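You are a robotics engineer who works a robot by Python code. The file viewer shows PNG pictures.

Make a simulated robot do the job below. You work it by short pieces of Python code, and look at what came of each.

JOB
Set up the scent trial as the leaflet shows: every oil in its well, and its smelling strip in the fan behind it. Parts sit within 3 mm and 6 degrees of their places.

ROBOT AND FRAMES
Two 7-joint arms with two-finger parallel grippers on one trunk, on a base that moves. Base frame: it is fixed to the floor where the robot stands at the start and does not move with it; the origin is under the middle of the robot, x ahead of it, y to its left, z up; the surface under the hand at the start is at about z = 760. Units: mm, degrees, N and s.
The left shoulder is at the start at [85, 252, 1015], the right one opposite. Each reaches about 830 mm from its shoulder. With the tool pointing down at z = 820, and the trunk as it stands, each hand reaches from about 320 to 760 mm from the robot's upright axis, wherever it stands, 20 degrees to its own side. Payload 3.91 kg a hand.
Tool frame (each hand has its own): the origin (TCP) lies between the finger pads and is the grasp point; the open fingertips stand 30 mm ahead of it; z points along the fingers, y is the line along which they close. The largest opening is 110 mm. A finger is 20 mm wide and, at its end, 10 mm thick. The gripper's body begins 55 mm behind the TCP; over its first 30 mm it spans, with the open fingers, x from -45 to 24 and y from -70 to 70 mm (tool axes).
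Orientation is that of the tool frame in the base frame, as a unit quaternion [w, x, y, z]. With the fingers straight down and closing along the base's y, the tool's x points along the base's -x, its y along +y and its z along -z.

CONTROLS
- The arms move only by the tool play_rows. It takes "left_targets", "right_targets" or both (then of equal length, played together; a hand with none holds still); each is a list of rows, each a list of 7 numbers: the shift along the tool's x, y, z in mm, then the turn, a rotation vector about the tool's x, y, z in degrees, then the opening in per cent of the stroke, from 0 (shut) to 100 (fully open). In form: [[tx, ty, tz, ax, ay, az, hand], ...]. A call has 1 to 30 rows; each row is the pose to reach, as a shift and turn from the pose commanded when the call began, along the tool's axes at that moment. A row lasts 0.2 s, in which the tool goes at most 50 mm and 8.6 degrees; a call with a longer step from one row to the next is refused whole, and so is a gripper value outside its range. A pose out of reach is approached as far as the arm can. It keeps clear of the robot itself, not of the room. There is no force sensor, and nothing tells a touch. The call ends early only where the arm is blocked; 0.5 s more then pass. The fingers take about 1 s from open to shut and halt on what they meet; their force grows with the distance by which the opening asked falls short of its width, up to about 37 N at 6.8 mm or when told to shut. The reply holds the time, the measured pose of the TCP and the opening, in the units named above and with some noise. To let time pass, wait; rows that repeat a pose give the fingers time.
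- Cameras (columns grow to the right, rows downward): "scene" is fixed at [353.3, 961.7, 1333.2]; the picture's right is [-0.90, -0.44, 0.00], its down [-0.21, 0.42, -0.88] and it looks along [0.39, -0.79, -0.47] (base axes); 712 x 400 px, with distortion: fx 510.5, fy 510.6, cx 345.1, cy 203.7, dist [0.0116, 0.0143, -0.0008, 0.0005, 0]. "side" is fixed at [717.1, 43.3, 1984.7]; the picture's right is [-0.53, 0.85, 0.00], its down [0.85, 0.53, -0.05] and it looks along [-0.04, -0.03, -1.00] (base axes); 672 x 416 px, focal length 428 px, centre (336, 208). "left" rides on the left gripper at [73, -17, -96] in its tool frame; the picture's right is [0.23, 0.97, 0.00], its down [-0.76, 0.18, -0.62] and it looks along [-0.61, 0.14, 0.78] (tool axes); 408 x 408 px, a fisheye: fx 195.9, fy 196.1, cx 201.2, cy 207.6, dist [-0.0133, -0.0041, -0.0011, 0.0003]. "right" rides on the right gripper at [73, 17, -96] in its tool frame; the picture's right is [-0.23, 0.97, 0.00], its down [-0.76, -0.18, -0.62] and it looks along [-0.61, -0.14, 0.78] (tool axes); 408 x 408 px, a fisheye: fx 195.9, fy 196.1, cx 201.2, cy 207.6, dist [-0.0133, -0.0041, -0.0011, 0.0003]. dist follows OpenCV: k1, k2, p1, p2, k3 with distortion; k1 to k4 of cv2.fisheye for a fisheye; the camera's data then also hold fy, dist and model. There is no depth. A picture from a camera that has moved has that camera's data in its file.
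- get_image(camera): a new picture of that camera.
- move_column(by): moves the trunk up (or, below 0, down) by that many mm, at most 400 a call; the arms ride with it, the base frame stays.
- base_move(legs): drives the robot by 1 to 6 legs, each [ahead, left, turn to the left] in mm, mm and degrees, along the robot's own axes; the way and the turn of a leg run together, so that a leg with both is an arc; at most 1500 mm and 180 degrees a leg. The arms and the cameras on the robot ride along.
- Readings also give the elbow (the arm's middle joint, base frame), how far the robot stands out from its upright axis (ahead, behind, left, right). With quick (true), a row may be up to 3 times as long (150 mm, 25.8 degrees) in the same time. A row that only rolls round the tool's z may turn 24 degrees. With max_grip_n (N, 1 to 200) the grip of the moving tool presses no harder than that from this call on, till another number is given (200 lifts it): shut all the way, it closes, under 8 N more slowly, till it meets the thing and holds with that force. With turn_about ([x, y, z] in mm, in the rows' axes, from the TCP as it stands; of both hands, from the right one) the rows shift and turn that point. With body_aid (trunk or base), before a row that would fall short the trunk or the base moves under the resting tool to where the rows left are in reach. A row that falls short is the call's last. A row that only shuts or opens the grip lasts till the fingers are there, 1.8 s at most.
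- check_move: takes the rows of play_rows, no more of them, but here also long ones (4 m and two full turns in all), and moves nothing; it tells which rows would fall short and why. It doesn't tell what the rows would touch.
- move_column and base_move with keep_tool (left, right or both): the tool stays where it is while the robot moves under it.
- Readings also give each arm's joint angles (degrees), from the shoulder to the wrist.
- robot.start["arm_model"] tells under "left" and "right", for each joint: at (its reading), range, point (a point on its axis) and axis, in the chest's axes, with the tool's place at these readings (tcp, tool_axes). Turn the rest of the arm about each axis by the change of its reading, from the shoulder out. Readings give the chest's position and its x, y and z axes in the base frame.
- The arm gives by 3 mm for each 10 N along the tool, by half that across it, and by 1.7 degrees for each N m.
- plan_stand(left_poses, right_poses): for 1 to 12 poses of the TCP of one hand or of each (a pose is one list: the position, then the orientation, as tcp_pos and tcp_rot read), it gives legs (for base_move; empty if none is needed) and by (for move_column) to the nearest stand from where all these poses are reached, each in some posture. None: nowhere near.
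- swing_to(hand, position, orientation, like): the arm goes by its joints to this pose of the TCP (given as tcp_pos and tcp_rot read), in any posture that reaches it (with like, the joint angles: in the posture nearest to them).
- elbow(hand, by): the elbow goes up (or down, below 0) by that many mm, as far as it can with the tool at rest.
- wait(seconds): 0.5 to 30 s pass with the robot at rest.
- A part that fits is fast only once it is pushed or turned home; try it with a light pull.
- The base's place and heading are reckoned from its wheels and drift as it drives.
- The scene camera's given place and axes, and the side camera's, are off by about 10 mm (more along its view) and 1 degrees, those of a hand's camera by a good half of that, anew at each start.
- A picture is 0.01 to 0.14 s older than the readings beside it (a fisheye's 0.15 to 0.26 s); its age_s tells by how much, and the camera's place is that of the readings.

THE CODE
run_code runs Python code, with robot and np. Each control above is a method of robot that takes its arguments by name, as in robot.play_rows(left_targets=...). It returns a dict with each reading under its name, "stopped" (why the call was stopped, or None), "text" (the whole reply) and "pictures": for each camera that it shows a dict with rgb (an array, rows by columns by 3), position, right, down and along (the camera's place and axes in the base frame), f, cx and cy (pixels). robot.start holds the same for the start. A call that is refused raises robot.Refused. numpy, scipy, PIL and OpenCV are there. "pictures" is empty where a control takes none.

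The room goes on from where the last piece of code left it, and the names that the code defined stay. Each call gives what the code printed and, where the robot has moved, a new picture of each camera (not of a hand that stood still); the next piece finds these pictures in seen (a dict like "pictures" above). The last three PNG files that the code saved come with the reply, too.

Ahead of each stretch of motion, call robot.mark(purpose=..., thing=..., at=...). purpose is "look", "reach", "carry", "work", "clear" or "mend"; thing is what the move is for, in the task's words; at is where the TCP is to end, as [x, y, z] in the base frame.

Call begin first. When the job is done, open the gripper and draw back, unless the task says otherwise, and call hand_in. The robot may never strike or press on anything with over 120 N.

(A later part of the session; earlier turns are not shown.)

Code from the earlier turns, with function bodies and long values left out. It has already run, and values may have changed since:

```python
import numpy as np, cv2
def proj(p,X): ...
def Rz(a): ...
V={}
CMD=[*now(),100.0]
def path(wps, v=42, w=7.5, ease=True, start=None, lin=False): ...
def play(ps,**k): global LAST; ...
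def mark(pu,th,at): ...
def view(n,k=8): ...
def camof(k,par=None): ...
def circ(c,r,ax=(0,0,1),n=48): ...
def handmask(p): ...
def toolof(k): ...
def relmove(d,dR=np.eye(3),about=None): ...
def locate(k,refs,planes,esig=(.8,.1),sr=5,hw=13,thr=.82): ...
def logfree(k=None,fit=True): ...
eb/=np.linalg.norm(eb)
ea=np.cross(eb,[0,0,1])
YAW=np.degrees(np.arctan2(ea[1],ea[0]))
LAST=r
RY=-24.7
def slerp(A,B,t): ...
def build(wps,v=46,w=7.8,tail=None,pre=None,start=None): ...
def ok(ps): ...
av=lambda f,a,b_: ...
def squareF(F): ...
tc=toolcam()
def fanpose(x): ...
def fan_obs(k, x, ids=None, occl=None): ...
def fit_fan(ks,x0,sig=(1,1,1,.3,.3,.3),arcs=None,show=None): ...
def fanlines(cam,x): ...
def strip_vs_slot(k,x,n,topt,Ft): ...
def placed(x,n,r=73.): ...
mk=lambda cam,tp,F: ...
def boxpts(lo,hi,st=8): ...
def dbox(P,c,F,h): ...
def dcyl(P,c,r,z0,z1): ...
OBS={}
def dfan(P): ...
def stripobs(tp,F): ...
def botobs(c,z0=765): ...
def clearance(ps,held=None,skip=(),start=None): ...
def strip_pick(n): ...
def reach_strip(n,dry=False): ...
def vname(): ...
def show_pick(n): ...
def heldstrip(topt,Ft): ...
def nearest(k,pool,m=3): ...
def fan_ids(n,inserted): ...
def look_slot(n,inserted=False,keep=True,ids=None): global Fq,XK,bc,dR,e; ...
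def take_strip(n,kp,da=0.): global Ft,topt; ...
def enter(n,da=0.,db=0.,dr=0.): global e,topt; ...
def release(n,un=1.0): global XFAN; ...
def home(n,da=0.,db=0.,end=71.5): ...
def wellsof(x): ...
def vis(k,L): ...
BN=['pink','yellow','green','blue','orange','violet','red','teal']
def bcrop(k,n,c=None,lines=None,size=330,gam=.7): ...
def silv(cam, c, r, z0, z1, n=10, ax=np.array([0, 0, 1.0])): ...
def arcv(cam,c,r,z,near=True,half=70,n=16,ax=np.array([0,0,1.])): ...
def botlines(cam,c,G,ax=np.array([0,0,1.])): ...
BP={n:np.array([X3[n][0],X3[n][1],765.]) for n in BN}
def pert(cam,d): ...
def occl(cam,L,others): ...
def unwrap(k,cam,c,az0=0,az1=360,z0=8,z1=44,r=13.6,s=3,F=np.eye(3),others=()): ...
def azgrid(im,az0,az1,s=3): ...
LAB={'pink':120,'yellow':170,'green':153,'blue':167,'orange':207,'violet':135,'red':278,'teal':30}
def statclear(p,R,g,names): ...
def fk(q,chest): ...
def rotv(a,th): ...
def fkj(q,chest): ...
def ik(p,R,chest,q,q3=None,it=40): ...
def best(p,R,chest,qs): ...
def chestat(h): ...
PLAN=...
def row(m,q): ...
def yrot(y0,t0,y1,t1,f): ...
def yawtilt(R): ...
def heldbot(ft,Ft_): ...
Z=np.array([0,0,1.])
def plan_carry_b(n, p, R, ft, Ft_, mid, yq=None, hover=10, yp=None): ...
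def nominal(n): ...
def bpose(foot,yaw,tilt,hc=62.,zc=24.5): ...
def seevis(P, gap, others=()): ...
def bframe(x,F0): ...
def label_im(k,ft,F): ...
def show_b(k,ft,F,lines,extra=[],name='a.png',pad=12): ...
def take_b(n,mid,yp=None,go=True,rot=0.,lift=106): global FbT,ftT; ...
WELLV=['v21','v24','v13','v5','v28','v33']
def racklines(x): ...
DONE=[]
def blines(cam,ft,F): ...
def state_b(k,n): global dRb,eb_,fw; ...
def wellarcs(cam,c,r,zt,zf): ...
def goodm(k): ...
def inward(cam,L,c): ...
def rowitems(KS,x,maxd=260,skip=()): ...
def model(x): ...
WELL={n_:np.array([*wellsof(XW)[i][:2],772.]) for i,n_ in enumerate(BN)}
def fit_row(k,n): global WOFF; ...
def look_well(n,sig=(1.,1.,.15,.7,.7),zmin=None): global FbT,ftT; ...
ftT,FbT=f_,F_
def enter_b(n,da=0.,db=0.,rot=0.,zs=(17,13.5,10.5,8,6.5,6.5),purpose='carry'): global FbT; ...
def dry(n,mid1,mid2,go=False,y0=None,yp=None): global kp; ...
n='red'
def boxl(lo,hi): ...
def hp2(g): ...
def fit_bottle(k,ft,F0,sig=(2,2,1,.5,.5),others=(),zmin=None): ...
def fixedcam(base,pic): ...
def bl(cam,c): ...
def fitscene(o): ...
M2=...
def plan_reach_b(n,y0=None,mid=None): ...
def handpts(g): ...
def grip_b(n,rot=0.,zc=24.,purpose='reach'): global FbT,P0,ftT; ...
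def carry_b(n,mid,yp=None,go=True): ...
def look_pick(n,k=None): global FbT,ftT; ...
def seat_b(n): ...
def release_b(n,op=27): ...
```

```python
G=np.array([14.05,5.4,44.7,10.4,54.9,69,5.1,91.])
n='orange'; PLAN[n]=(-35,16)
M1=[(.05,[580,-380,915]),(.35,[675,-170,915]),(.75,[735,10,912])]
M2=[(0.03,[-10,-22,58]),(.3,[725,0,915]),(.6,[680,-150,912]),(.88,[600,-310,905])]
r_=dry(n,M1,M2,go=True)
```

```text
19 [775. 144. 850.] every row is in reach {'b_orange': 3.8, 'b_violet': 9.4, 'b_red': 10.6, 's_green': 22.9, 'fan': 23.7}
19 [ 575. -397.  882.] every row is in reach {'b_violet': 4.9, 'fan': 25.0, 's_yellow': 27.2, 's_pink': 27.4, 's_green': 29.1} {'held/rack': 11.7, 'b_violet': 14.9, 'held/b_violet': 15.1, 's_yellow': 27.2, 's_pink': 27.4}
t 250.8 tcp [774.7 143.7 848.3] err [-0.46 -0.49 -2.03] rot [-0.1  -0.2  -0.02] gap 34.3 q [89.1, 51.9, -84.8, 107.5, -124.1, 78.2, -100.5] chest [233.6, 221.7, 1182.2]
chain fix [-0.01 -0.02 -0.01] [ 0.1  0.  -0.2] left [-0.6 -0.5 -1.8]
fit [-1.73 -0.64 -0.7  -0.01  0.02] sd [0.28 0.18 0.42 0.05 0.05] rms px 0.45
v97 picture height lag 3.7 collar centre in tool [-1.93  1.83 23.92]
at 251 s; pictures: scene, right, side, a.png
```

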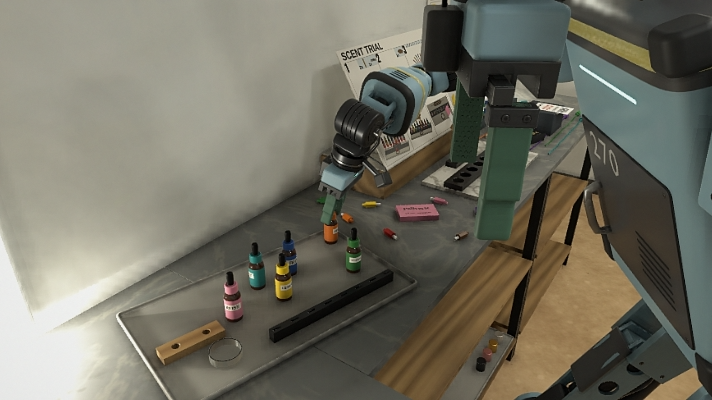

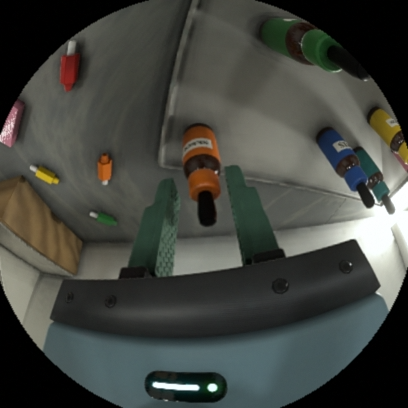

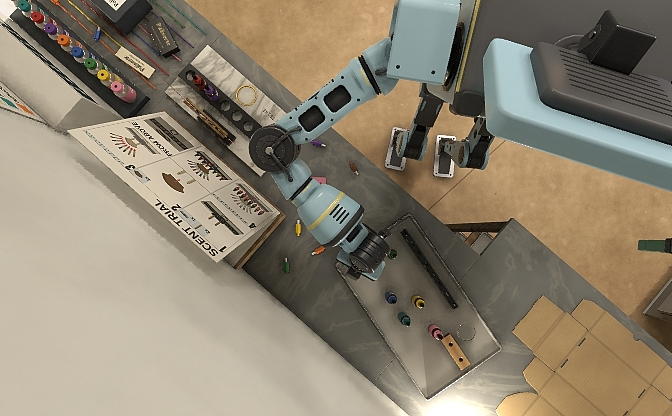

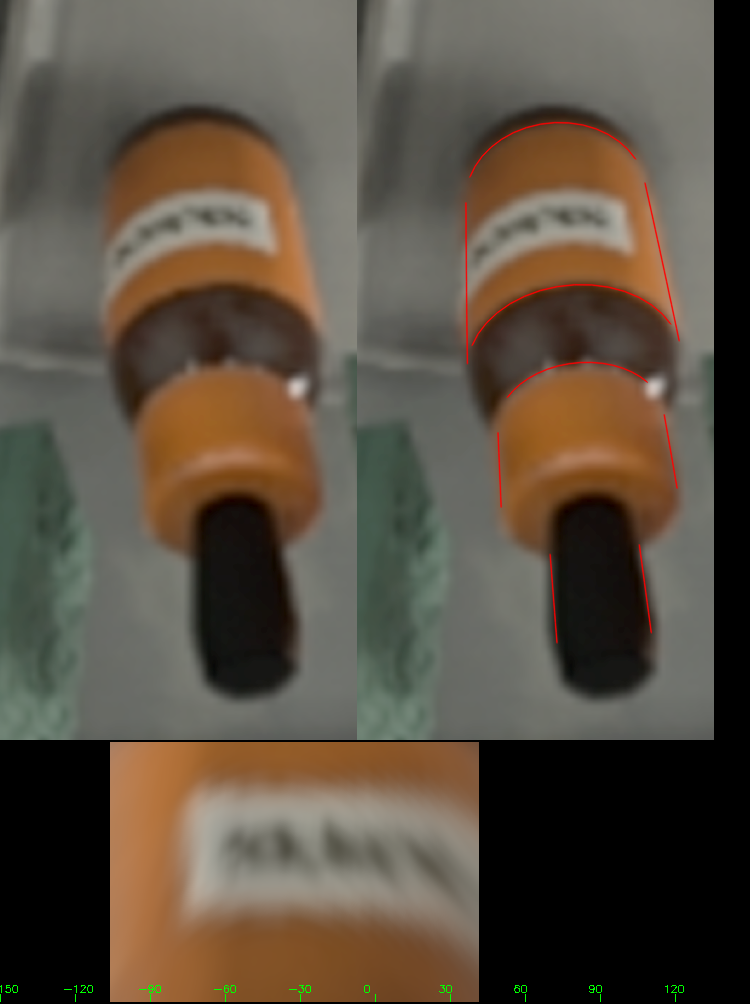

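```python
if grip_b(n,-4) and carry_b(n,M2): logfree(); kh=look_well(n,(1,1,.15,.4,.4))
```

```text
t 251.7 tcp [776.9 146.3 851.1] err [0.07 0.18 0.46] rot [-0.02 -0.19 -0.03] gap 19.2 q [89.4, 51.6, -84.7, 107.2, -123.9, 78.4, -100.6] chest [233.6, 221.8, 1182.2]
t 252.7 tcp [775.5 147.  873.6] err [-1.23  0.94 -1.14] rot [-0.01 -0.2  -0.06] gap 19.2 q [91.4, 52.1, -83.3, 109.1, -121.7, 81.2, -100.8] chest [233.5, 221.8, 1182.2]
fit [ 1.47 -0.5  -0.    0.16  0.69] sd [0.08 0.07 0.03 0.12 0.17] rms px 0.49
v98 collar [ 1.2 -0.1 23.6] tilt change [ 0.2  0.7 -0. ]
18 -31 every row is in reach {'held/rack': 9.2, 'b_violet': 14.0, 'held/b_violet': 15.1, 's_pink': 26.5, 's_yellow': 28.0}
t 256.7 tcp [ 575.6 -398.2  879.6] err [-1.07 -0.05  0.57] rot [ 0.05  0.03 -0.09] gap 19.2 q [87.8, 129.8, -105.2, 107.9, -94.9, 39.3, -144.9] chest [235.5, 221.9, 1181.2]
chain fix [ 0.    0.01 -0.  ] [-0.   0.1 -0. ] left [-1.1 -0.1  0.6]
fit [ 0.08  0.05  0.   -0.03 -0.65] sd [0.08 0.07 0.02 0.13 0.17] rms px 0.54
slab {'v88': 22, 'v84': 18, 'v96': 14, 'v13': 10} tabR {'v88': 17, 'v84': 14, 'v96': 6, 'v13': 4} tabM {} 
v99 [-0.35 -0.51  0.54 -0.02 -0.    0.07]
v99 foot vs well (a,b,z) [-2.07 -0.69 23.13] turn needed [-0.18 -0.65  0.02] collar [ 1.3 -0.1 23.5]
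rims 6 fit [0.17 0.55] sd [0.08 0.09] rms px 0.35
at 257 s; pictures: scene, right, side, a.png
```

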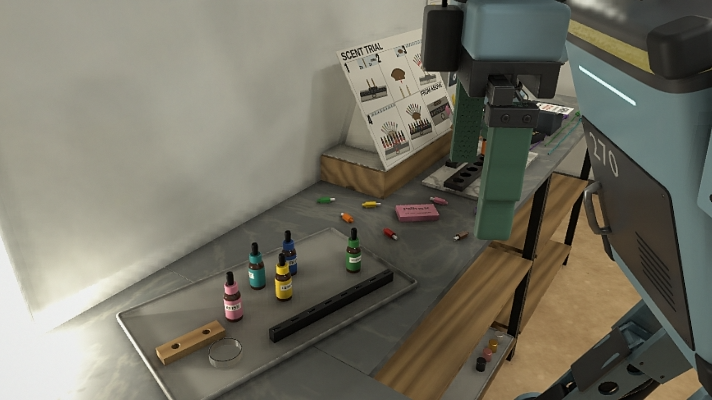

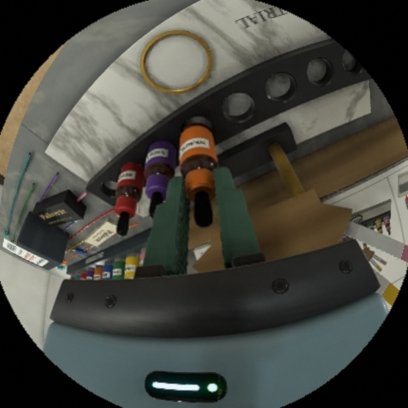

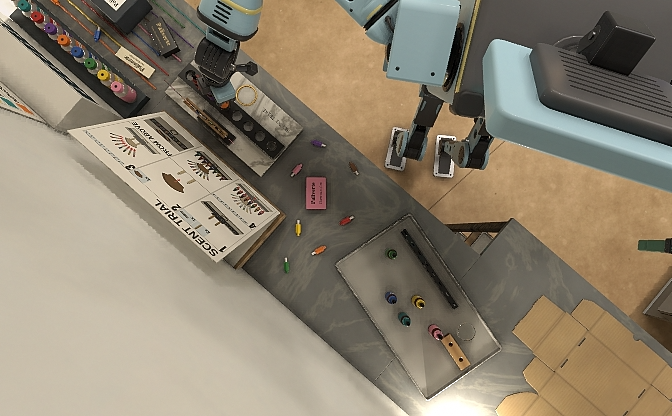

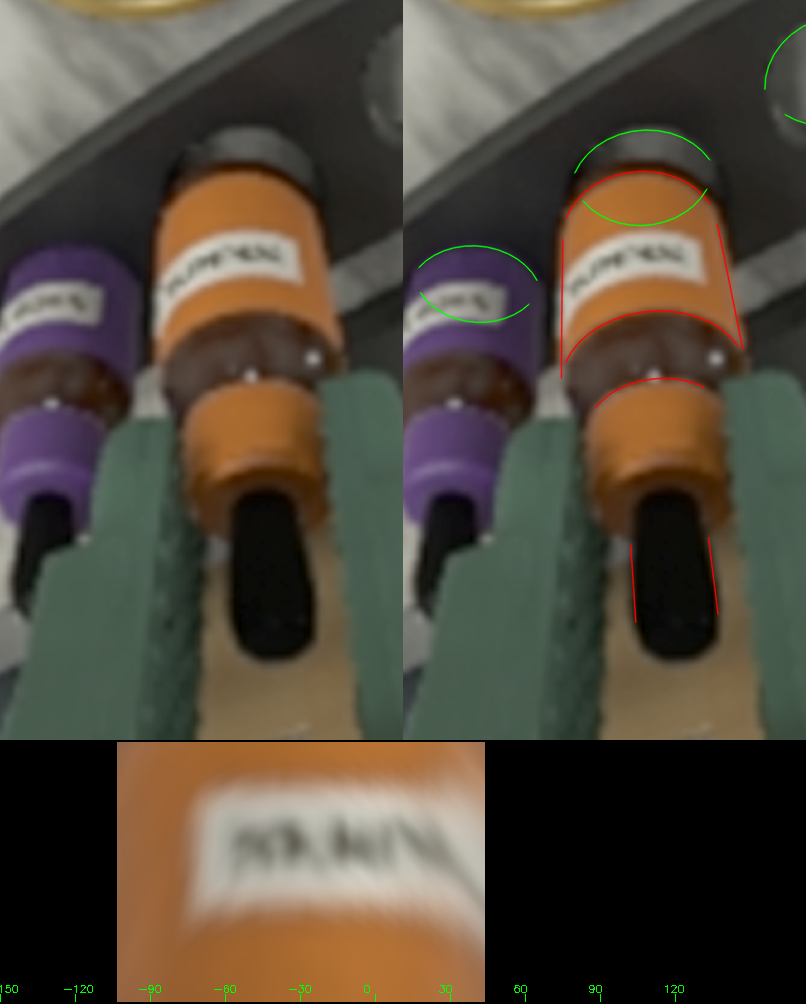

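```python
def enter_b(n,da=0.,db=0.,rot=0.,zs=(17,13.5,10.5,8,6.5,6.5),purpose='carry',bias=.3):
    global FbT
    FbT=FbT@Rz(rot); dR=Rz(-rot)@dRb; cdir=CMD[1]@tc['position']*[1,1,0]; cdir/=np.linalg.norm(cdir)
    p,R=relmove(-ea*(eb_[0]-WOFF[0]*.7+da)-eb*(eb_[1]-WOFF[1]*.7+db)+cdir*bias,dR,about=CMD[0]+CMD[1]@ftT); z0=eb_[2]
    mark(purpose,n+' oil bottle',p-Z*z0); play([(p-Z*(z0-z),R,0) for z in (min(z0,max(z0-1.2,15)),)+tuple(zs)])
    return look_well(n,(.4,.4,.1,.2,.2),zmin=787)
def finish_b(n,op=27,**kw):
    k=enter_b(n,**kw)
    if eb_[2]<8.6:
        k=seat_b(n)
        if eb_[2]<1.6: k=release_b(n,op)
    return k
k=finish_b(n,rot=-1)
```

```text
t 258.4 tcp [ 578.6 -396.8  862.2] err [ 0.84  0.26 -0.13] rot [ 0.01 -0.08 -0.17] gap 19.2 q [88.2, 128.1, -108.2, 107.0, -97.0, 35.9, -144.1] chest [235.5, 221.8, 1181.2]
fit [ 0.05  0.01  0.    0.   -0.  ] sd [0.08 0.07 0.02 0.03 0.03] rms px 0.61
slab {'v84': 18, 'v88': 21, 'v13': 6, 'v96': 12} tabR {'v84': 12, 'v88': 3, 'v13': 5, 'v96': 2} tabM {} 
v100 [-2.11 -1.34  0.7  -0.05  0.03  0.12]
v100 foot vs well (a,b,z) [0.14 0.04 5.96] turn needed [0.08 0.06 0.03] collar [ 1.3 -0.2 23.5]
rims 6 fit [0.13 0.88] sd [0.08 0.09] rms px 0.37
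t 259.2 tcp [ 577.6 -397.2  856.1] err [-0.1  -0.19  1.38] rot [-0.17  0.03 -0.27] gap 19.2 q [89.6, 127.5, -109.7, 106.4, -98.3, 36.0, -143.4] chest [234.6, 223.3, 1181.6]
fit [-0.02  0.01  0.    0.   -0.  ] sd [0.08 0.07 0.02 0.03 0.03] rms px 0.57
slab {'v84': 13, 'v88': 18, 'v13': 3, 'v96': 10} tabR {'v84': 17, 'v88': 6, 'v13': 5, 'v96': 3} tabM {} 
v101 [-1.19 -0.85  1.14  0.02  0.01  0.14]
v101 foot vs well (a,b,z) [ 0.03 -0.01  0.3 ] turn needed [ 0.19 -0.04  0.1 ] collar [ 1.3 -0.2 23.5]
rims 6 fit [-0.06  0.92] sd [0.07 0.09] rms px 0.32
t 260.8 tcp [ 579.  -397.2  903. ] err [ 1.22 -0.15  1.48] rot [-0.23  0.01 -0.18] gap 27.2 q [87.9, 132.0, -101.8, 109.5, -93.8, 42.2, -146.9] chest [234.7, 222.8, 1182.0]
slab {'v88': 23, 'v84': 20, 'v96': 16, 'v13': 8} tabR {'v88': 20, 'v84': 15, 'v96': 12, 'v13': 4} tabM {} 
v102 [-1.6  -0.7  -2.67 -0.01  0.13  0.02]
fit [ 2.05 -0.85  4.28  0.01 -0.31] sd [0.54 0.31 1.01 0.32 0.53] rms px 0.55
v102 seated foot [-2.39  0.83  4.29] lean [ 0.31 -0.04]
at 261 s; pictures: scene, right, side, a.png
```

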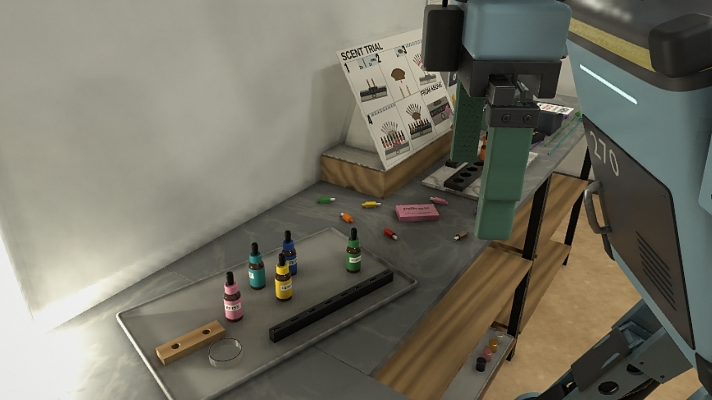

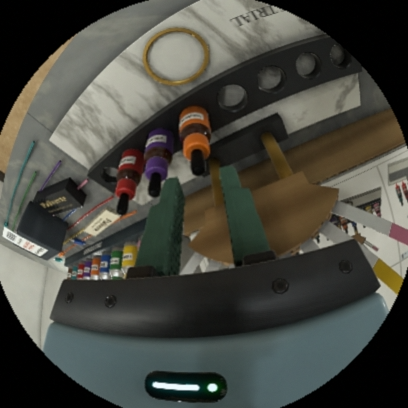

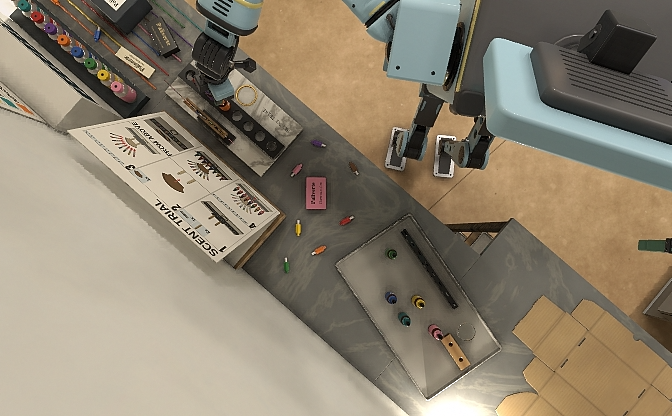

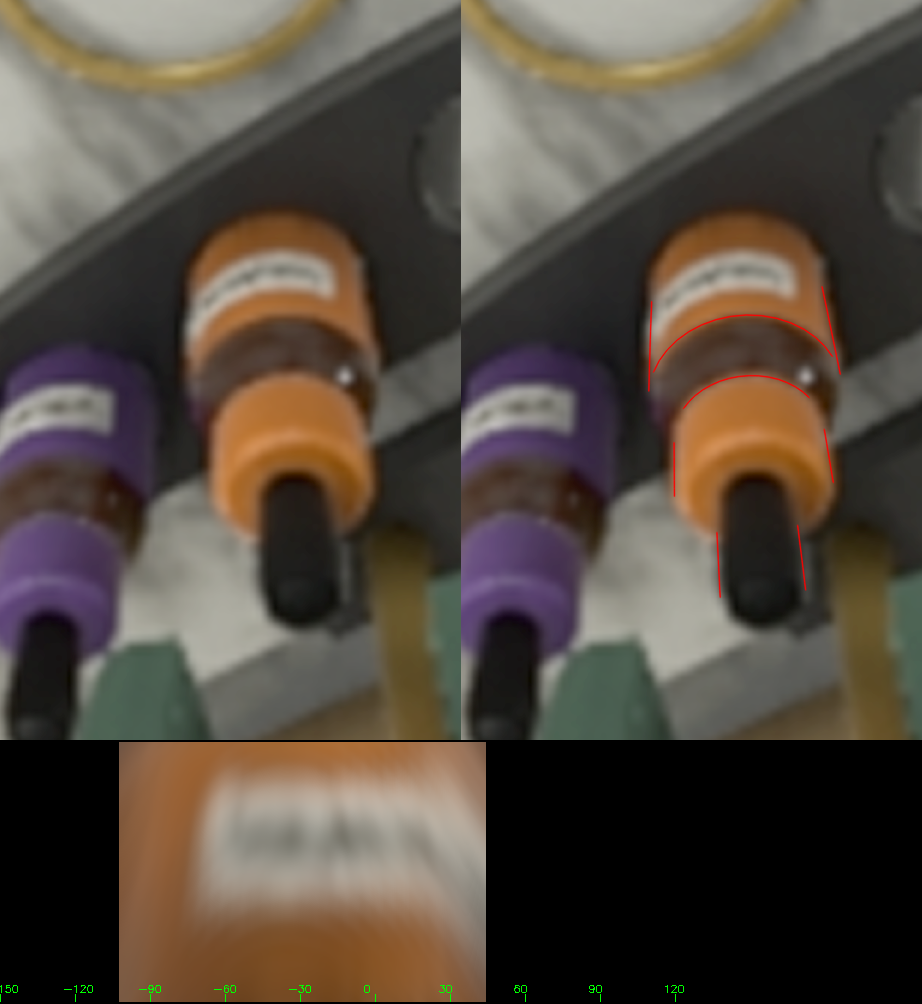

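```python
def seated(k,o,show=False):
    pt,Rt=toolof(k); f,F,L=fit_bottle(k,Rt.T@(WELL[o]-pt),Rt.T@Rz(170),(.2,.2,3,.3,.3),zmin=787,others=[WELL[q] for q in DONE if q!=o]); print(k,o,'seated foot',((pt+Rt@f-WELL[o])@Rz(YAW)).round(2))
    if show: show_b(k,f,F,L,name='a.png',pad=26)
def release_b(n,op=27):
    R=CMD[1]; p=CMD[0]+Z*.8; t=p+Z*48
    mark('clear',n+' oil bottle',t)
    play([(p,R,op/1.1),(p+Z*1,R,op/1.1)]+path([(t,R,op)],v=24,start=[p+Z*1,R,op/1.1]))
    DONE.append(n); OBS['b_'+n]=botobs(WELL[n],772)
    k=vname(); view(k); m=handmask(V[k]); cam=camof(k)
    for o in DONE: cv2.fillConvexPoly(m,cv2.convexHull(proj(cam,WELL[o]+np.vstack([circ([0,0,12],16),circ([0,0,55],15),circ([0,0,92],7)])).astype(np.int32)),0)
    locate(k,nearest(k,WELLV,4),['slab','tabR','tabM']); WELLV.append(k); seated(k,n,True); return k
for o in DONE: seated(k,o)
n='blue'; PLAN[n]=(-25,16)
M1=[(.05,[597,-320,912]),(.35,[685,-150,915]),(.75,[760,100,915])]
M2=[(0.03,[-8,-25,60]),(.2,[765,130,915]),(.4,[730,0,912]),(.65,[682,-150,910]),(.9,[607,-290,905])]
r_=dry(n,M1,M2,go=True)
```

```text
fit [-0.   -0.   -1.44  0.01 -0.01] sd [0.03 0.03 0.18 0.05 0.05] rms px 0.54
v102 violet seated foot [-0.01 -0.01 -1.44]
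fit [-0.01 -0.01 -0.95  0.01 -0.02] sd [0.03 0.03 0.14 0.05 0.05] rms px 0.45
v102 red seated foot [-0.01 -0.01 -0.95]
fit [ 0.04  0.07  0.6  -0.   -0.  ] sd [0.06 0.07 0.2  0.04 0.04] rms px 0.6
v102 orange seated foot [-0.04 -0.06  0.6 ]
20 [794. 283. 850.] every row is in reach {'b_blue': 3.8, 'b_orange': 8.4, 'b_violet': 25.3, 'b_teal': 26.1, 'fan': 27.5}
22 [ 582. -355.  882.] every row is in reach {'b_orange': 5.6, 's_yellow': 29.4, 's_pink': 31.7, 's_green': 32.4, 'fan': 33.0} {'held/rack': 11.7, 'held/b_orange': 15.1, 'b_orange': 16.1, 's_yellow': 29.4, 'held/leaflet': 30.6}
t 265.3 tcp [794.4 286.3 851.5] err [0.38 3.03 1.16] rot [-0.14  0.14 -0.11] gap 32.9 q [93.1, 22.9, -84.4, 80.1, -122.5, 89.8, -71.9] chest [233.4, 221.0, 1182.4]
chain fix [ 0.    0.02 -0.01] [0.  0.1 0. ] left [0.4 2.9 1.1]
fit [-2.2   0.05 -0.08 -0.03  0.01] sd [0.29 0.14 0.39 0.05 0.05] rms px 0.35
v103 picture height lag 3.1 collar centre in tool [-2.97 -2.23 25.97]
at 265 s; pictures: scene, right, side, a.png
```

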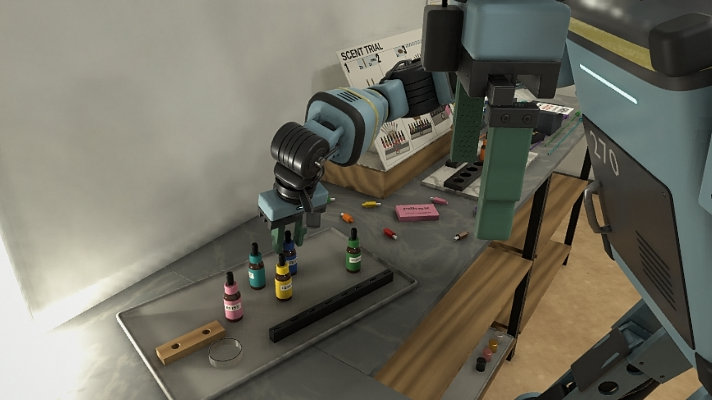

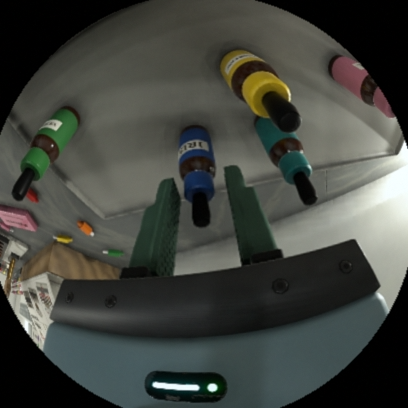

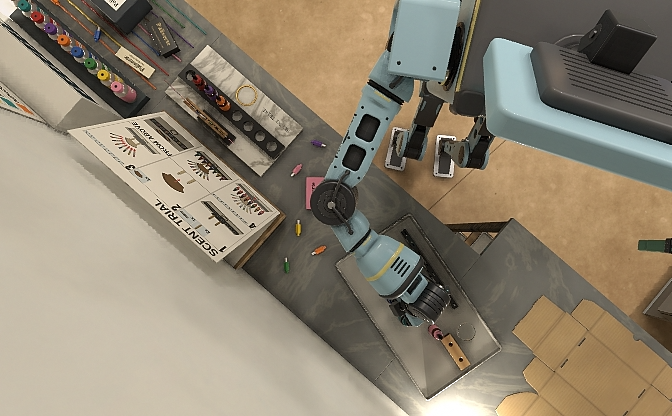

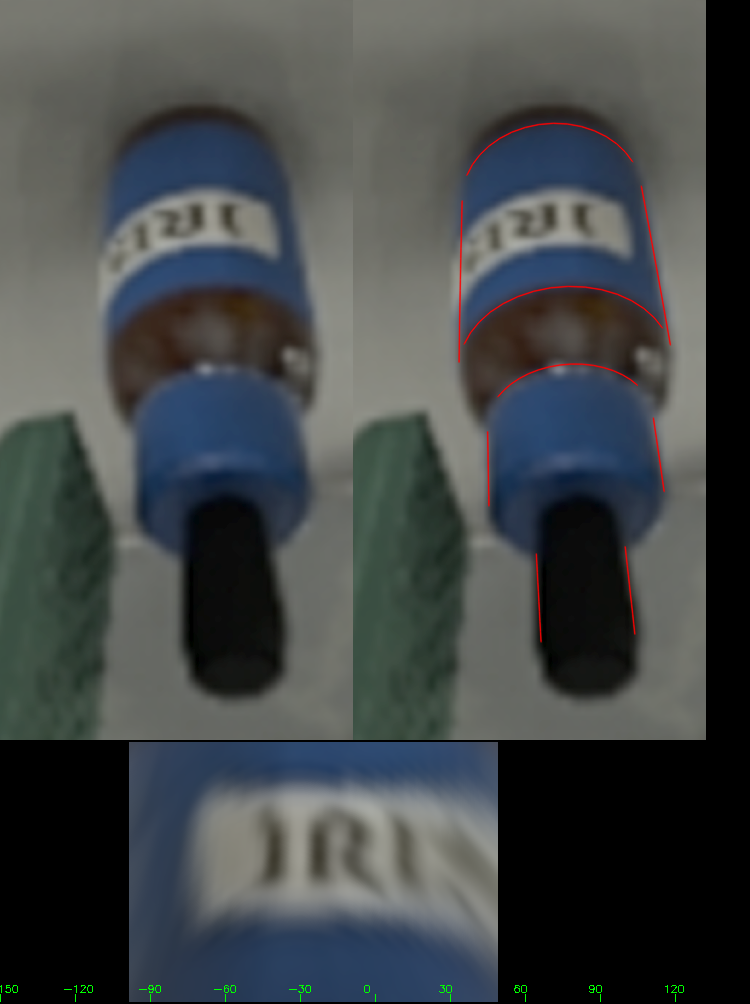

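```python
if grip_b(n,-1) and carry_b(n,M2): logfree(); kh=look_well(n,(1,1,.15,.4,.4))
```

```text
t 266.2 tcp [796.7 281.3 850.7] err [1.21 1.17 1.25] rot [-0.14  0.12 -0.07] gap 19.3 q [93.0, 23.5, -84.4, 80.3, -122.6, 89.6, -72.1] chest [233.5, 221.0, 1182.4]
t 267.2 tcp [795.8 280.5 874.4] err [0.25 0.41 0.92] rot [-0.15  0.07 -0.18] gap 19.3 q [94.8, 24.3, -83.5, 82.4, -121.1, 92.0, -71.8] chest [233.5, 221.0, 1182.4]
fit [ 2.06 -0.5  -0.01  0.61  0.99] sd [0.09 0.06 0.03 0.13 0.21] rms px 0.43
v104 collar [ 1.6 -0.  23.7] tilt change [0.6 1.  0. ]
20 -24 every row is in reach {'held/rack': 9.2, 'b_orange': 14.1, 'held/b_orange': 15.1, 's_yellow': 27.7, 's_green': 30.0}
t 271.7 tcp [ 583.9 -354.9  880. ] err [-0.51  0.77  0.65] rot [-0.18 -0.17 -0.05] gap 19.3 q [83.9, 128.6, -103.2, 114.2, -98.6, 37.6, -142.7] chest [233.4, 221.0, 1182.6]
chain fix [-0.02 -0.03 -0.01] [-0.1  0.   0.1] left [-0.4  0.8  0.5]
fit [ 0.02  0.03  0.   -0.24 -0.8 ] sd [0.09 0.06 0.02 0.13 0.18] rms px 0.53
slab {'v102': 21, 'v88': 10, 'v84': 8, 'v5': 13} tabR {'v102': 7, 'v88': 8, 'v84': 14, 'v5': 4} tabM {'v5': 1} 
v105 [ 0.03 -0.65 -0.23 -0.1   0.01  0.02]
v105 foot vs well (a,b,z) [-1.05 -0.19 22.52] turn needed [-0.09 -0.59  0.03] collar [ 1.6 -0.1 23.7]
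rims 6 fit [-0.    0.43] sd [0.08 0.1 ] rms px 0.31
at 272 s; pictures: scene, right, side, a.png
```

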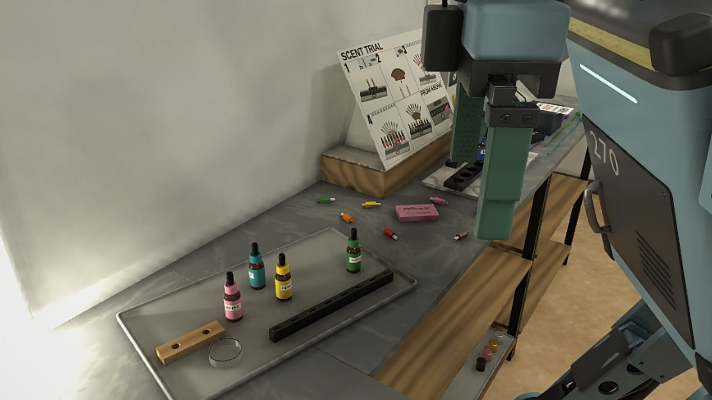

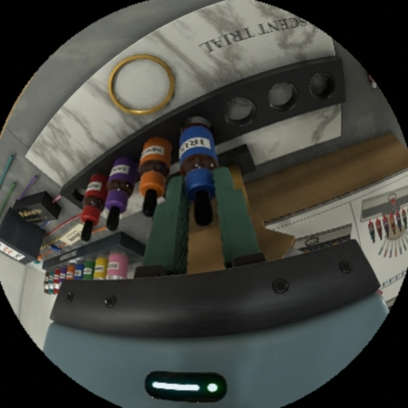

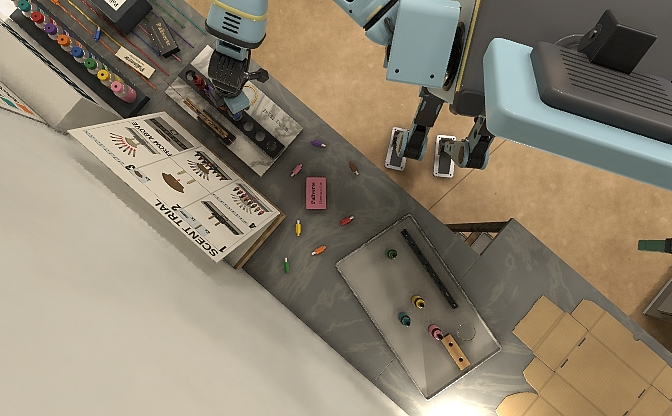

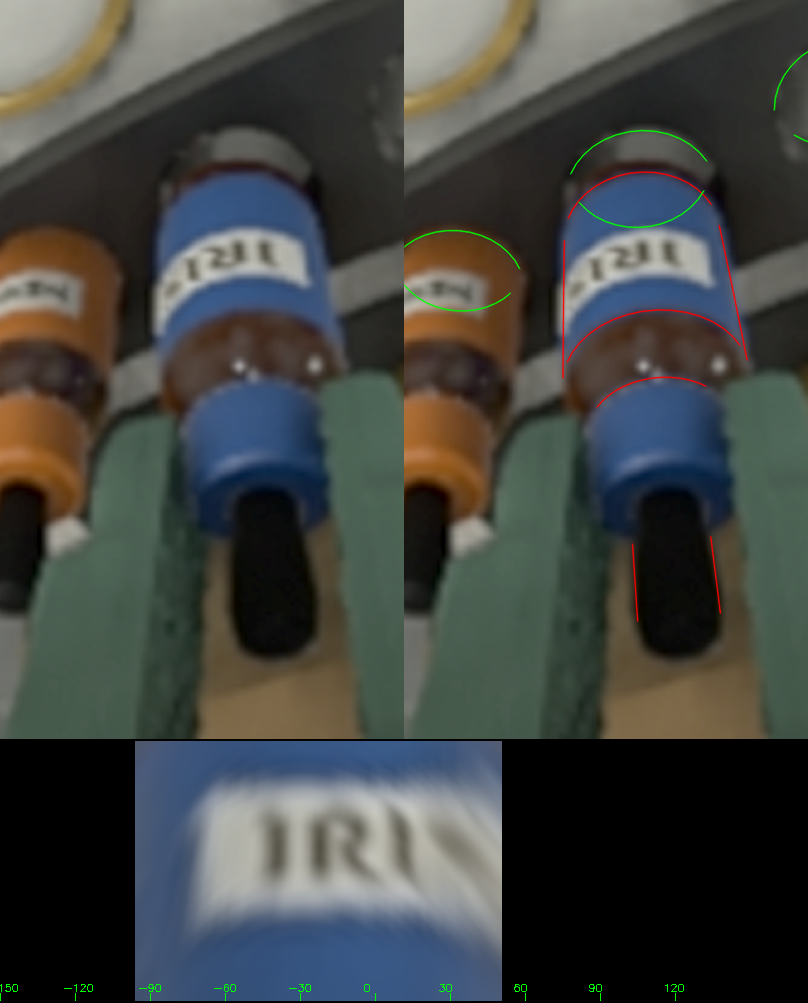

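```python
k=finish_b(n)
```

```text
t 273.7 tcp [ 584.  -355.   862.8] err [-0.27 -0.02 -0.64] rot [ 0.3  -0.14 -0.1 ] gap 19.3 q [84.4, 127.0, -106.4, 113.0, -100.6, 34.3, -141.2] chest [233.6, 221.0, 1182.6]
fit [ 0.03  0.08  0.    0.01 -0.  ] sd [0.08 0.07 0.02 0.03 0.03] rms px 0.61
slab {'v102': 24, 'v84': 11, 'v88': 14, 'v13': 7} tabR {'v102': 6, 'v84': 7, 'v88': 5, 'v13': 3} tabM {} 
v106 [-0.64 -1.19 -0.33 -0.09  0.01 -0.01]
v106 foot vs well (a,b,z) [-0.76 -0.42  5.22] turn needed [-0.47 -0.    0.09] collar [ 1.6 -0.1 23.7]
rims 6 fit [0.38 0.33] sd [0.08 0.09] rms px 0.31
t 274.6 tcp [ 583.2 -354.7  858.4] err [-1.01  0.29  1.83] rot [-0.01 -0.18 -0.1 ] gap 19.3 q [85.5, 126.5, -107.5, 112.7, -101.9, 34.4, -140.4] chest [233.6, 222.5, 1184.4]
fit [ 0.02  0.01  0.    0.   -0.  ] sd [0.08 0.07 0.02 0.03 0.03] rms px 0.6
slab {'v102': 20, 'v84': 9, 'v88': 10, 'v13': 6} tabR {'v102': 3, 'v84': 5, 'v88': 3, 'v13': 4} tabM {'v102': 1} 
v107 [-0.09 -1.32 -0.47  0.06 -0.05 -0.08]
v107 foot vs well (a,b,z) [-0.84 -0.42  0.68] turn needed [-0.31  0.09  0.16] collar [ 1.6 -0.2 23.7]
rims 6 fit [0.1  0.14] sd [0.08 0.1 ] rms px 0.35
t 276.3 tcp [ 584.4 -356.   905.1] err [ 0.15 -1.02 -0.26] rot [-0.01 -0.19 -0.25] gap 27.2 q [83.8, 131.7, -99.6, 116.0, -95.5, 40.1, -145.2] chest [235.3, 221.9, 1182.9]
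slab {'v102': 19, 'v88': 10, 'v84': 6, 'v5': 11} tabR {'v102': 9, 'v88': 8, 'v84': 15, 'v5': 5} tabM {'v102': 1, 'v5': 1} 
v108 [-1.75  1.15 -0.93  0.02  0.11  0.08]
fit [ 0.02  0.07 -0.93  0.02 -0.01] sd [0.04 0.07 0.21 0.05 0.05] rms px 0.8
v108 blue seated foot [-0.03 -0.1  -0.93]
at 276 s; pictures: scene, right, side, a.png
```

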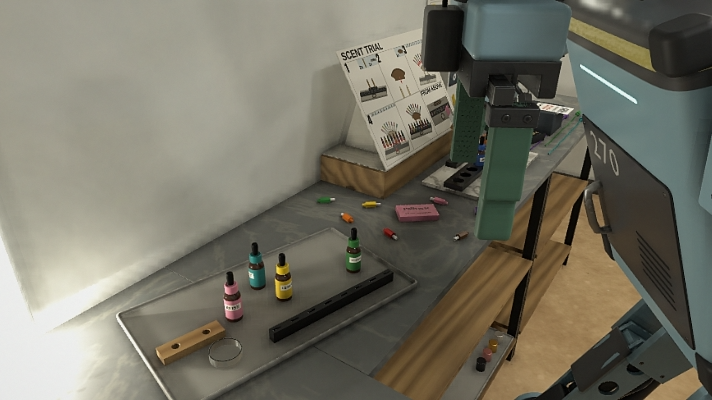

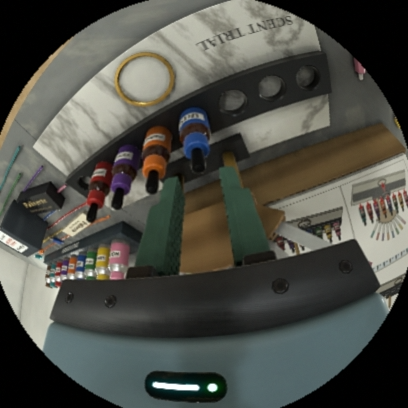

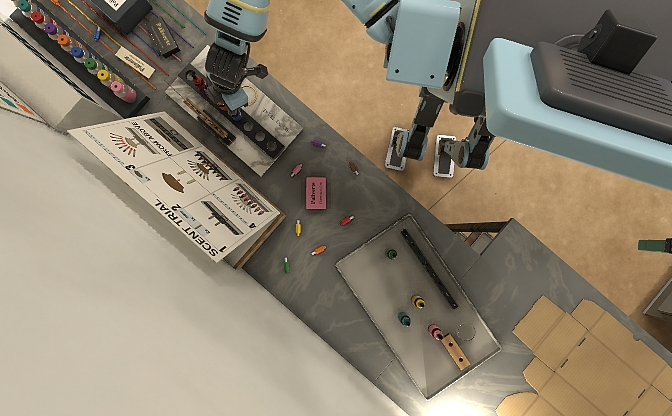

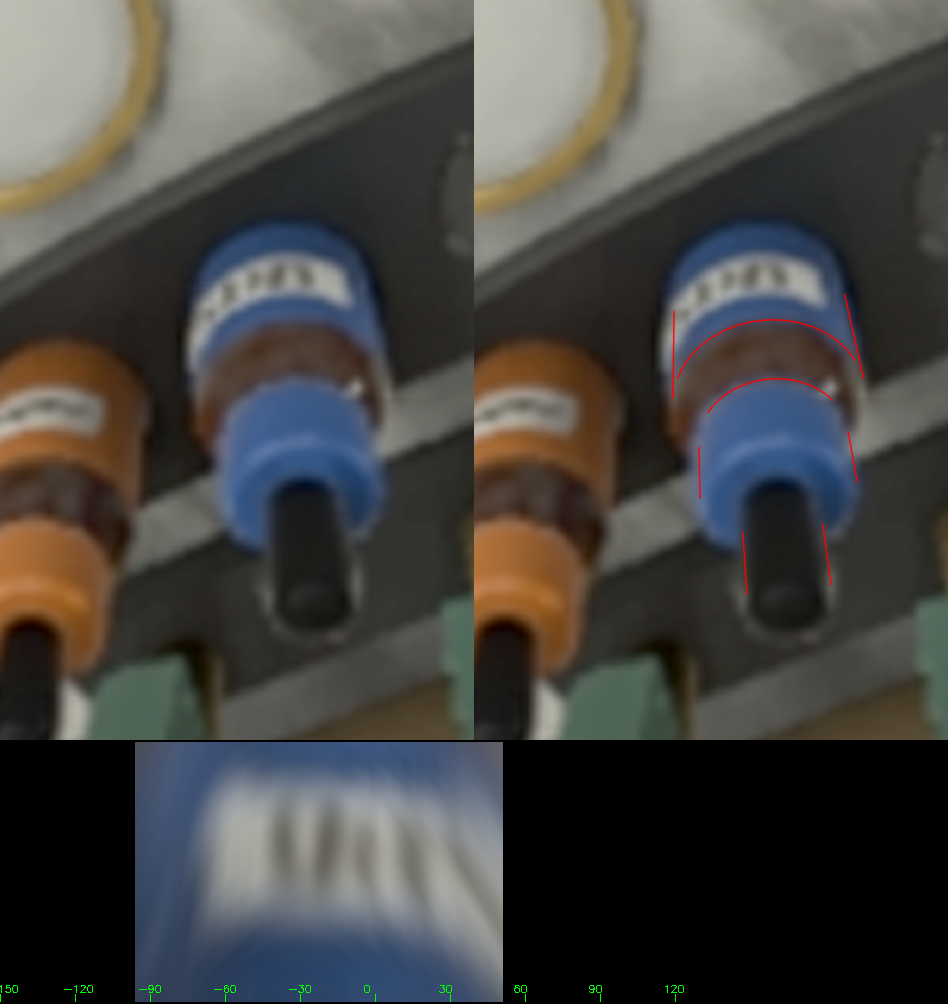

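```python
n='green'; PLAN[n]=(-20,15)
OBS['striprack']=lambda P:dbox(P,np.array([673,333,776.]),Rz(RY),[9,135,11.5])
M1=[(.05,[605,-280,913]),(.35,[680,-140,913]),(.75,[705,70,910])]
M2=[(0.03,[4,-22,55]),(.35,[708,50,908]),(.65,[682,-130,908]),(.9,[622,-255,905])]
r_=dry(n,M1,M2,go=True)
```

```text
18 [690. 222. 850.] every row is in reach {'b_green': 3.9, 'b_blue': 11.6, 'b_orange': 26.4, 's_green': 34.2, 's_yellow': 34.4}
19 [ 590. -312.  882.] every row is in reach {'b_blue': 5.9, 's_yellow': 28.6, 's_pink': 32.2, 's_green': 35.3, 'fan': 36.6} {'held/rack': 11.7, 'held/b_blue': 15.1, 'b_blue': 16.3, 's_yellow': 28.6, 's_pink': 32.2}
t 280.5 tcp [688.2 221.4 850.5] err [-2.19 -0.26 -0.  ] rot [-0.11  0.05  0.25] gap 33.9 q [90.1, 34.9, -87.4, 109.4, -121.8, 96.8, -46.5] chest [235.2, 221.8, 1183.0]
chain fix [-0.   -0.01  0.  ] [-0.1 -0.  -0. ] left [-2.1 -0.3  0. ]
fit [-2.8  -0.22  0.21  0.03 -0.01] sd [0.34 0.12 0.46 0.05 0.05] rms px 0.49
v109 picture height lag 2.8 collar centre in tool [-4.16  2.23 25.61]
at 280 s; pictures: scene, right, side, a.png
```

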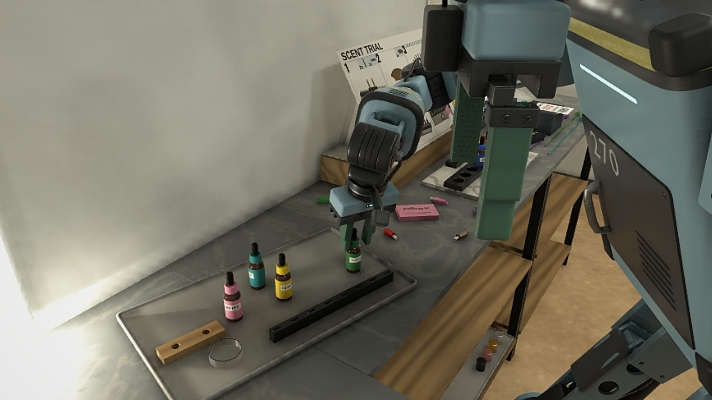

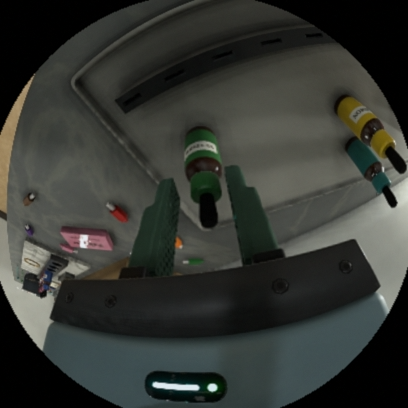

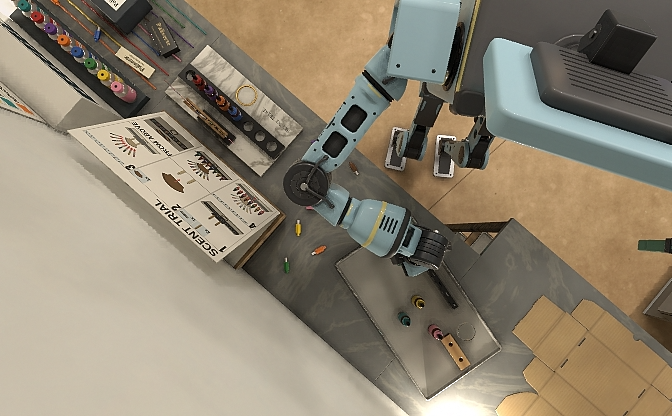

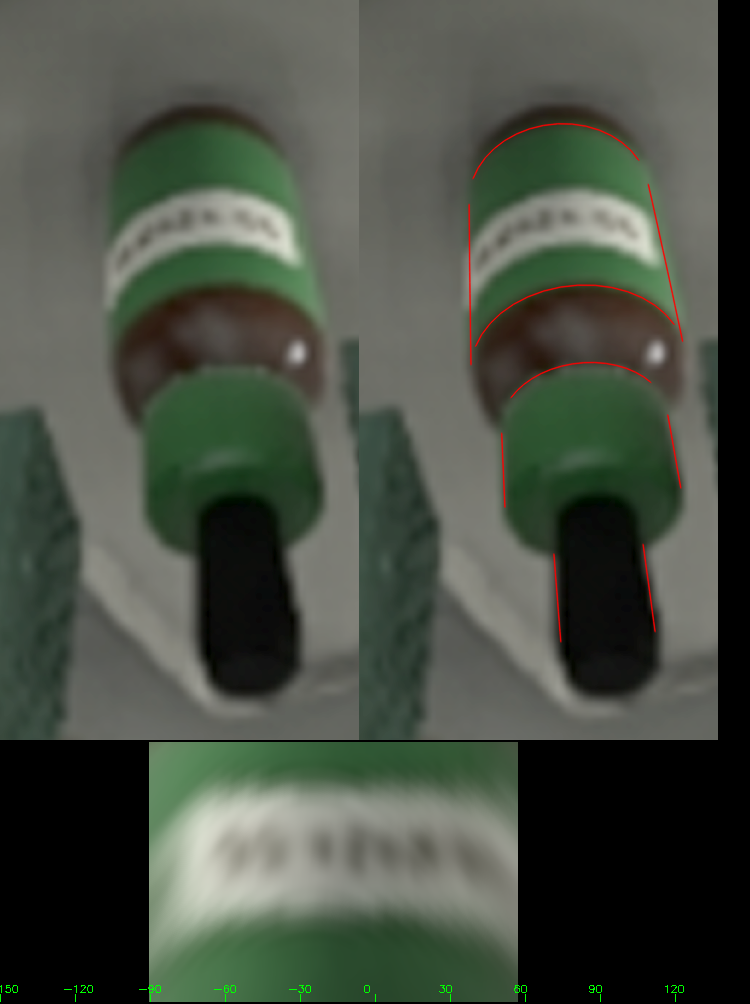

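```python
def label_im(k,ft,F):
    im,cs_=unwrap(k,tc,ft,-150,150,z0=14,z1=40,F=F,s=5,r=14.15); return azgrid(im,-150,150,5),im,cs_
ftT=ftT+CMD[1].T@(CMD[1][:,0]*[1,1,0])*1.5
if grip_b(n,-2) and carry_b(n,M2): logfree(); kh=look_well(n,(1,1,.15,.4,.4))
```

```text
t 281.3 tcp [692.1 220.9 850.6] err [-1.56 -0.98  0.53] rot [-0.11  0.13  0.27] gap 19.6 q [90.2, 35.0, -87.4, 108.8, -121.7, 96.5, -47.1] chest [235.2, 221.9, 1183.0]
t 282.4 tcp [691.6 220.2 875.4] err [-2.06 -1.66  1.31] rot [-0.1   0.15  0.28] gap 19.6 q [92.1, 35.5, -85.8, 110.7, -119.3, 99.0, -46.8] chest [235.2, 221.9, 1183.0]
fit [ 0.48  0.04 -0.   -0.12  0.82] sd [0.09 0.06 0.03 0.12 0.19] rms px 0.51
v110 collar [ 0.  -0.1 24.1] tilt change [-0.1  0.8  0. ]
17 -18 every row is in reach {'held/rack': 9.2, 'b_blue': 14.5, 'held/b_blue': 15.1, 's_yellow': 27.2, 's_pink': 29.5}
t 286.3 tcp [ 589.5 -312.7  878.3] err [-1.04 -0.74 -1.02] rot [-0.04 -0.1   0.13] gap 19.6 q [86.0, 128.0, -102.7, 120.5, -104.3, 41.0, -140.7] chest [235.1, 221.9, 1183.2]
chain fix [ 0.   -0.02  0.  ] [-0.2 -0.1 -0. ] left [-0.9 -0.6 -1. ]
fit [ 0.15  0.07  0.    0.17 -0.55] sd [0.09 0.06 0.02 0.12 0.2 ] rms px 0.5
slab {'v108': 31, 'v102': 14, 'v5': 12, 'v21': 8} tabR {'v108': 3, 'v5': 1, 'v21': 1} tabM {'v108': 5} 
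v111 [-0.86 -0.58  0.93 -0.14  0.07  0.05]
v111 foot vs well (a,b,z) [-2.32 -2.21 21.92] turn needed [ 0.25 -0.54 -0.18] collar [ 0.2 -0.2 24. ]
rims 4 fit [-0.05  0.16] sd [0.1  0.13] rms px 0.34
at 286 s; pictures: scene, right, side, a.png
```

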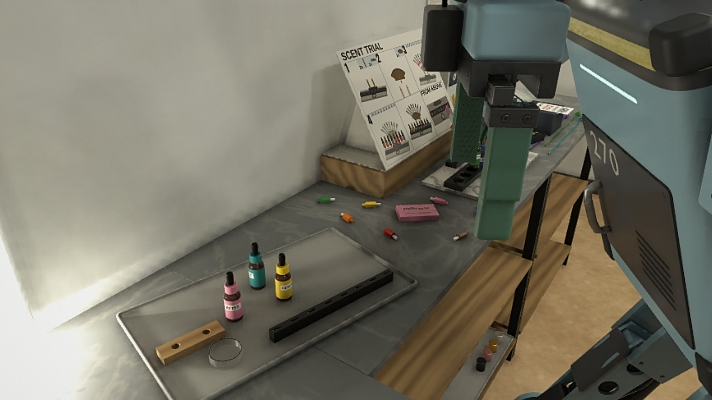

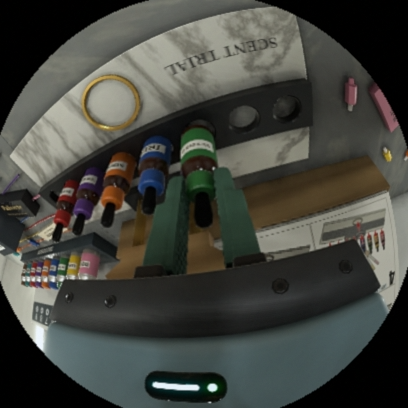

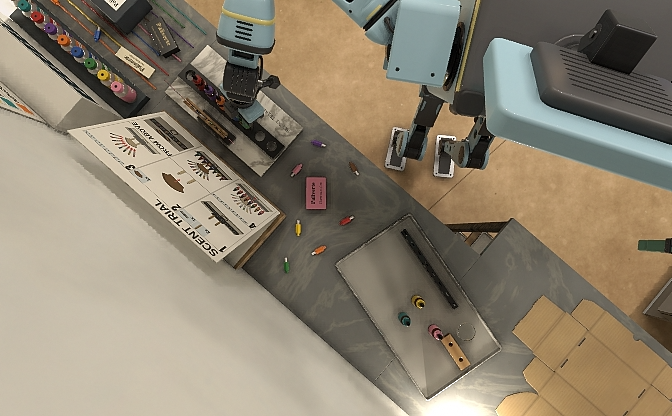

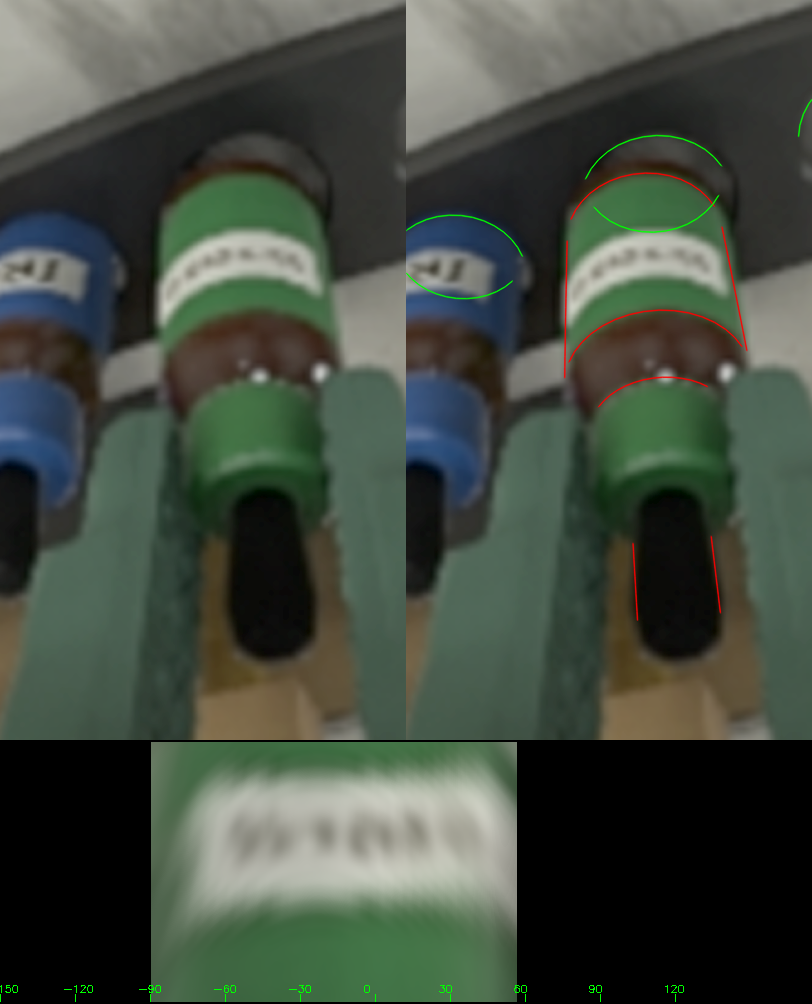

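```python
k=finish_b(n,bias=.1)
```

```text
t 288.4 tcp [ 591.5 -310.2  861.9] err [-0.64  0.33 -1.91] rot [-0.25  0.16 -0.21] gap 19.6 q [87.5, 126.0, -105.8, 119.4, -107.6, 39.7, -137.6] chest [235.1, 221.8, 1183.0]
fit [ 0.    0.11  0.    0.02 -0.  ] sd [0.09 0.06 0.01 0.04 0.03] rms px 0.54
slab {'v108': 22, 'v102': 10, 'v5': 11, 'v21': 10} tabR {'v108': 1, 'v102': 1, 'v21': 1} tabM {'v108': 4} 
v112 [-0.6  -1.36  0.58 -0.04 -0.03  0.03]
v112 foot vs well (a,b,z) [0.2  0.12 5.28] turn needed [ 0.11 -0.15  0.36] collar [ 0.2 -0.3 24. ]
rims 4 fit [-0.09 -0.03] sd [0.1  0.13] rms px 0.43
t 289.2 tcp [ 591.6 -310.3  856.4] err [-0.5   0.16 -0.57] rot [-0.47  0.24 -0.27] gap 19.6 q [87.5, 125.2, -106.6, 119.0, -108.7, 39.1, -136.5] chest [234.8, 222.0, 1183.1]
fit [ 0.02 -0.04  0.    0.01 -0.  ] sd [0.08 0.06 0.01 0.03 0.03] rms px 0.53
slab {'v108': 25, 'v102': 11, 'v5': 10, 'v21': 9} tabR {'v108': 2, 'v102': 1, 'v5': 1, 'v21': 1} tabM {'v108': 4, 'v102': 1} 
v113 [-0.09 -0.88  0.74 -0.06 -0.01  0.03]
v113 foot vs well (a,b,z) [ 0.65  0.15 -0.12] turn needed [ 0.37 -0.26  0.41] collar [ 0.2 -0.3 24. ]
rims 4 fit [-0.25  0.16] sd [0.09 0.13] rms px 0.39
t 290.9 tcp [ 591.9 -310.6  908.3] err [-0.2  -0.07  2.5 ] rot [ 0.01  0.01 -0.16] gap 26.4 q [85.9, 130.7, -97.7, 122.1, -100.0, 44.7, -142.9] chest [235.4, 222.0, 1182.6]
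slab {'v108': 26, 'v102': 13, 'v5': 10, 'v24': 8} tabR {'v108': 6, 'v102': 4, 'v5': 4, 'v24': 3} tabM {'v108': 3} 
v114 [-0.42 -1.03 -1.77 -0.03  0.09  0.04]
fit [-0.   -0.25  0.47  0.02 -0.01] sd [0.03 0.08 0.2  0.05 0.05] rms px 0.73
v114 green seated foot [-0.01  0.23  0.47]
at 291 s; pictures: scene, right, side, a.png
```

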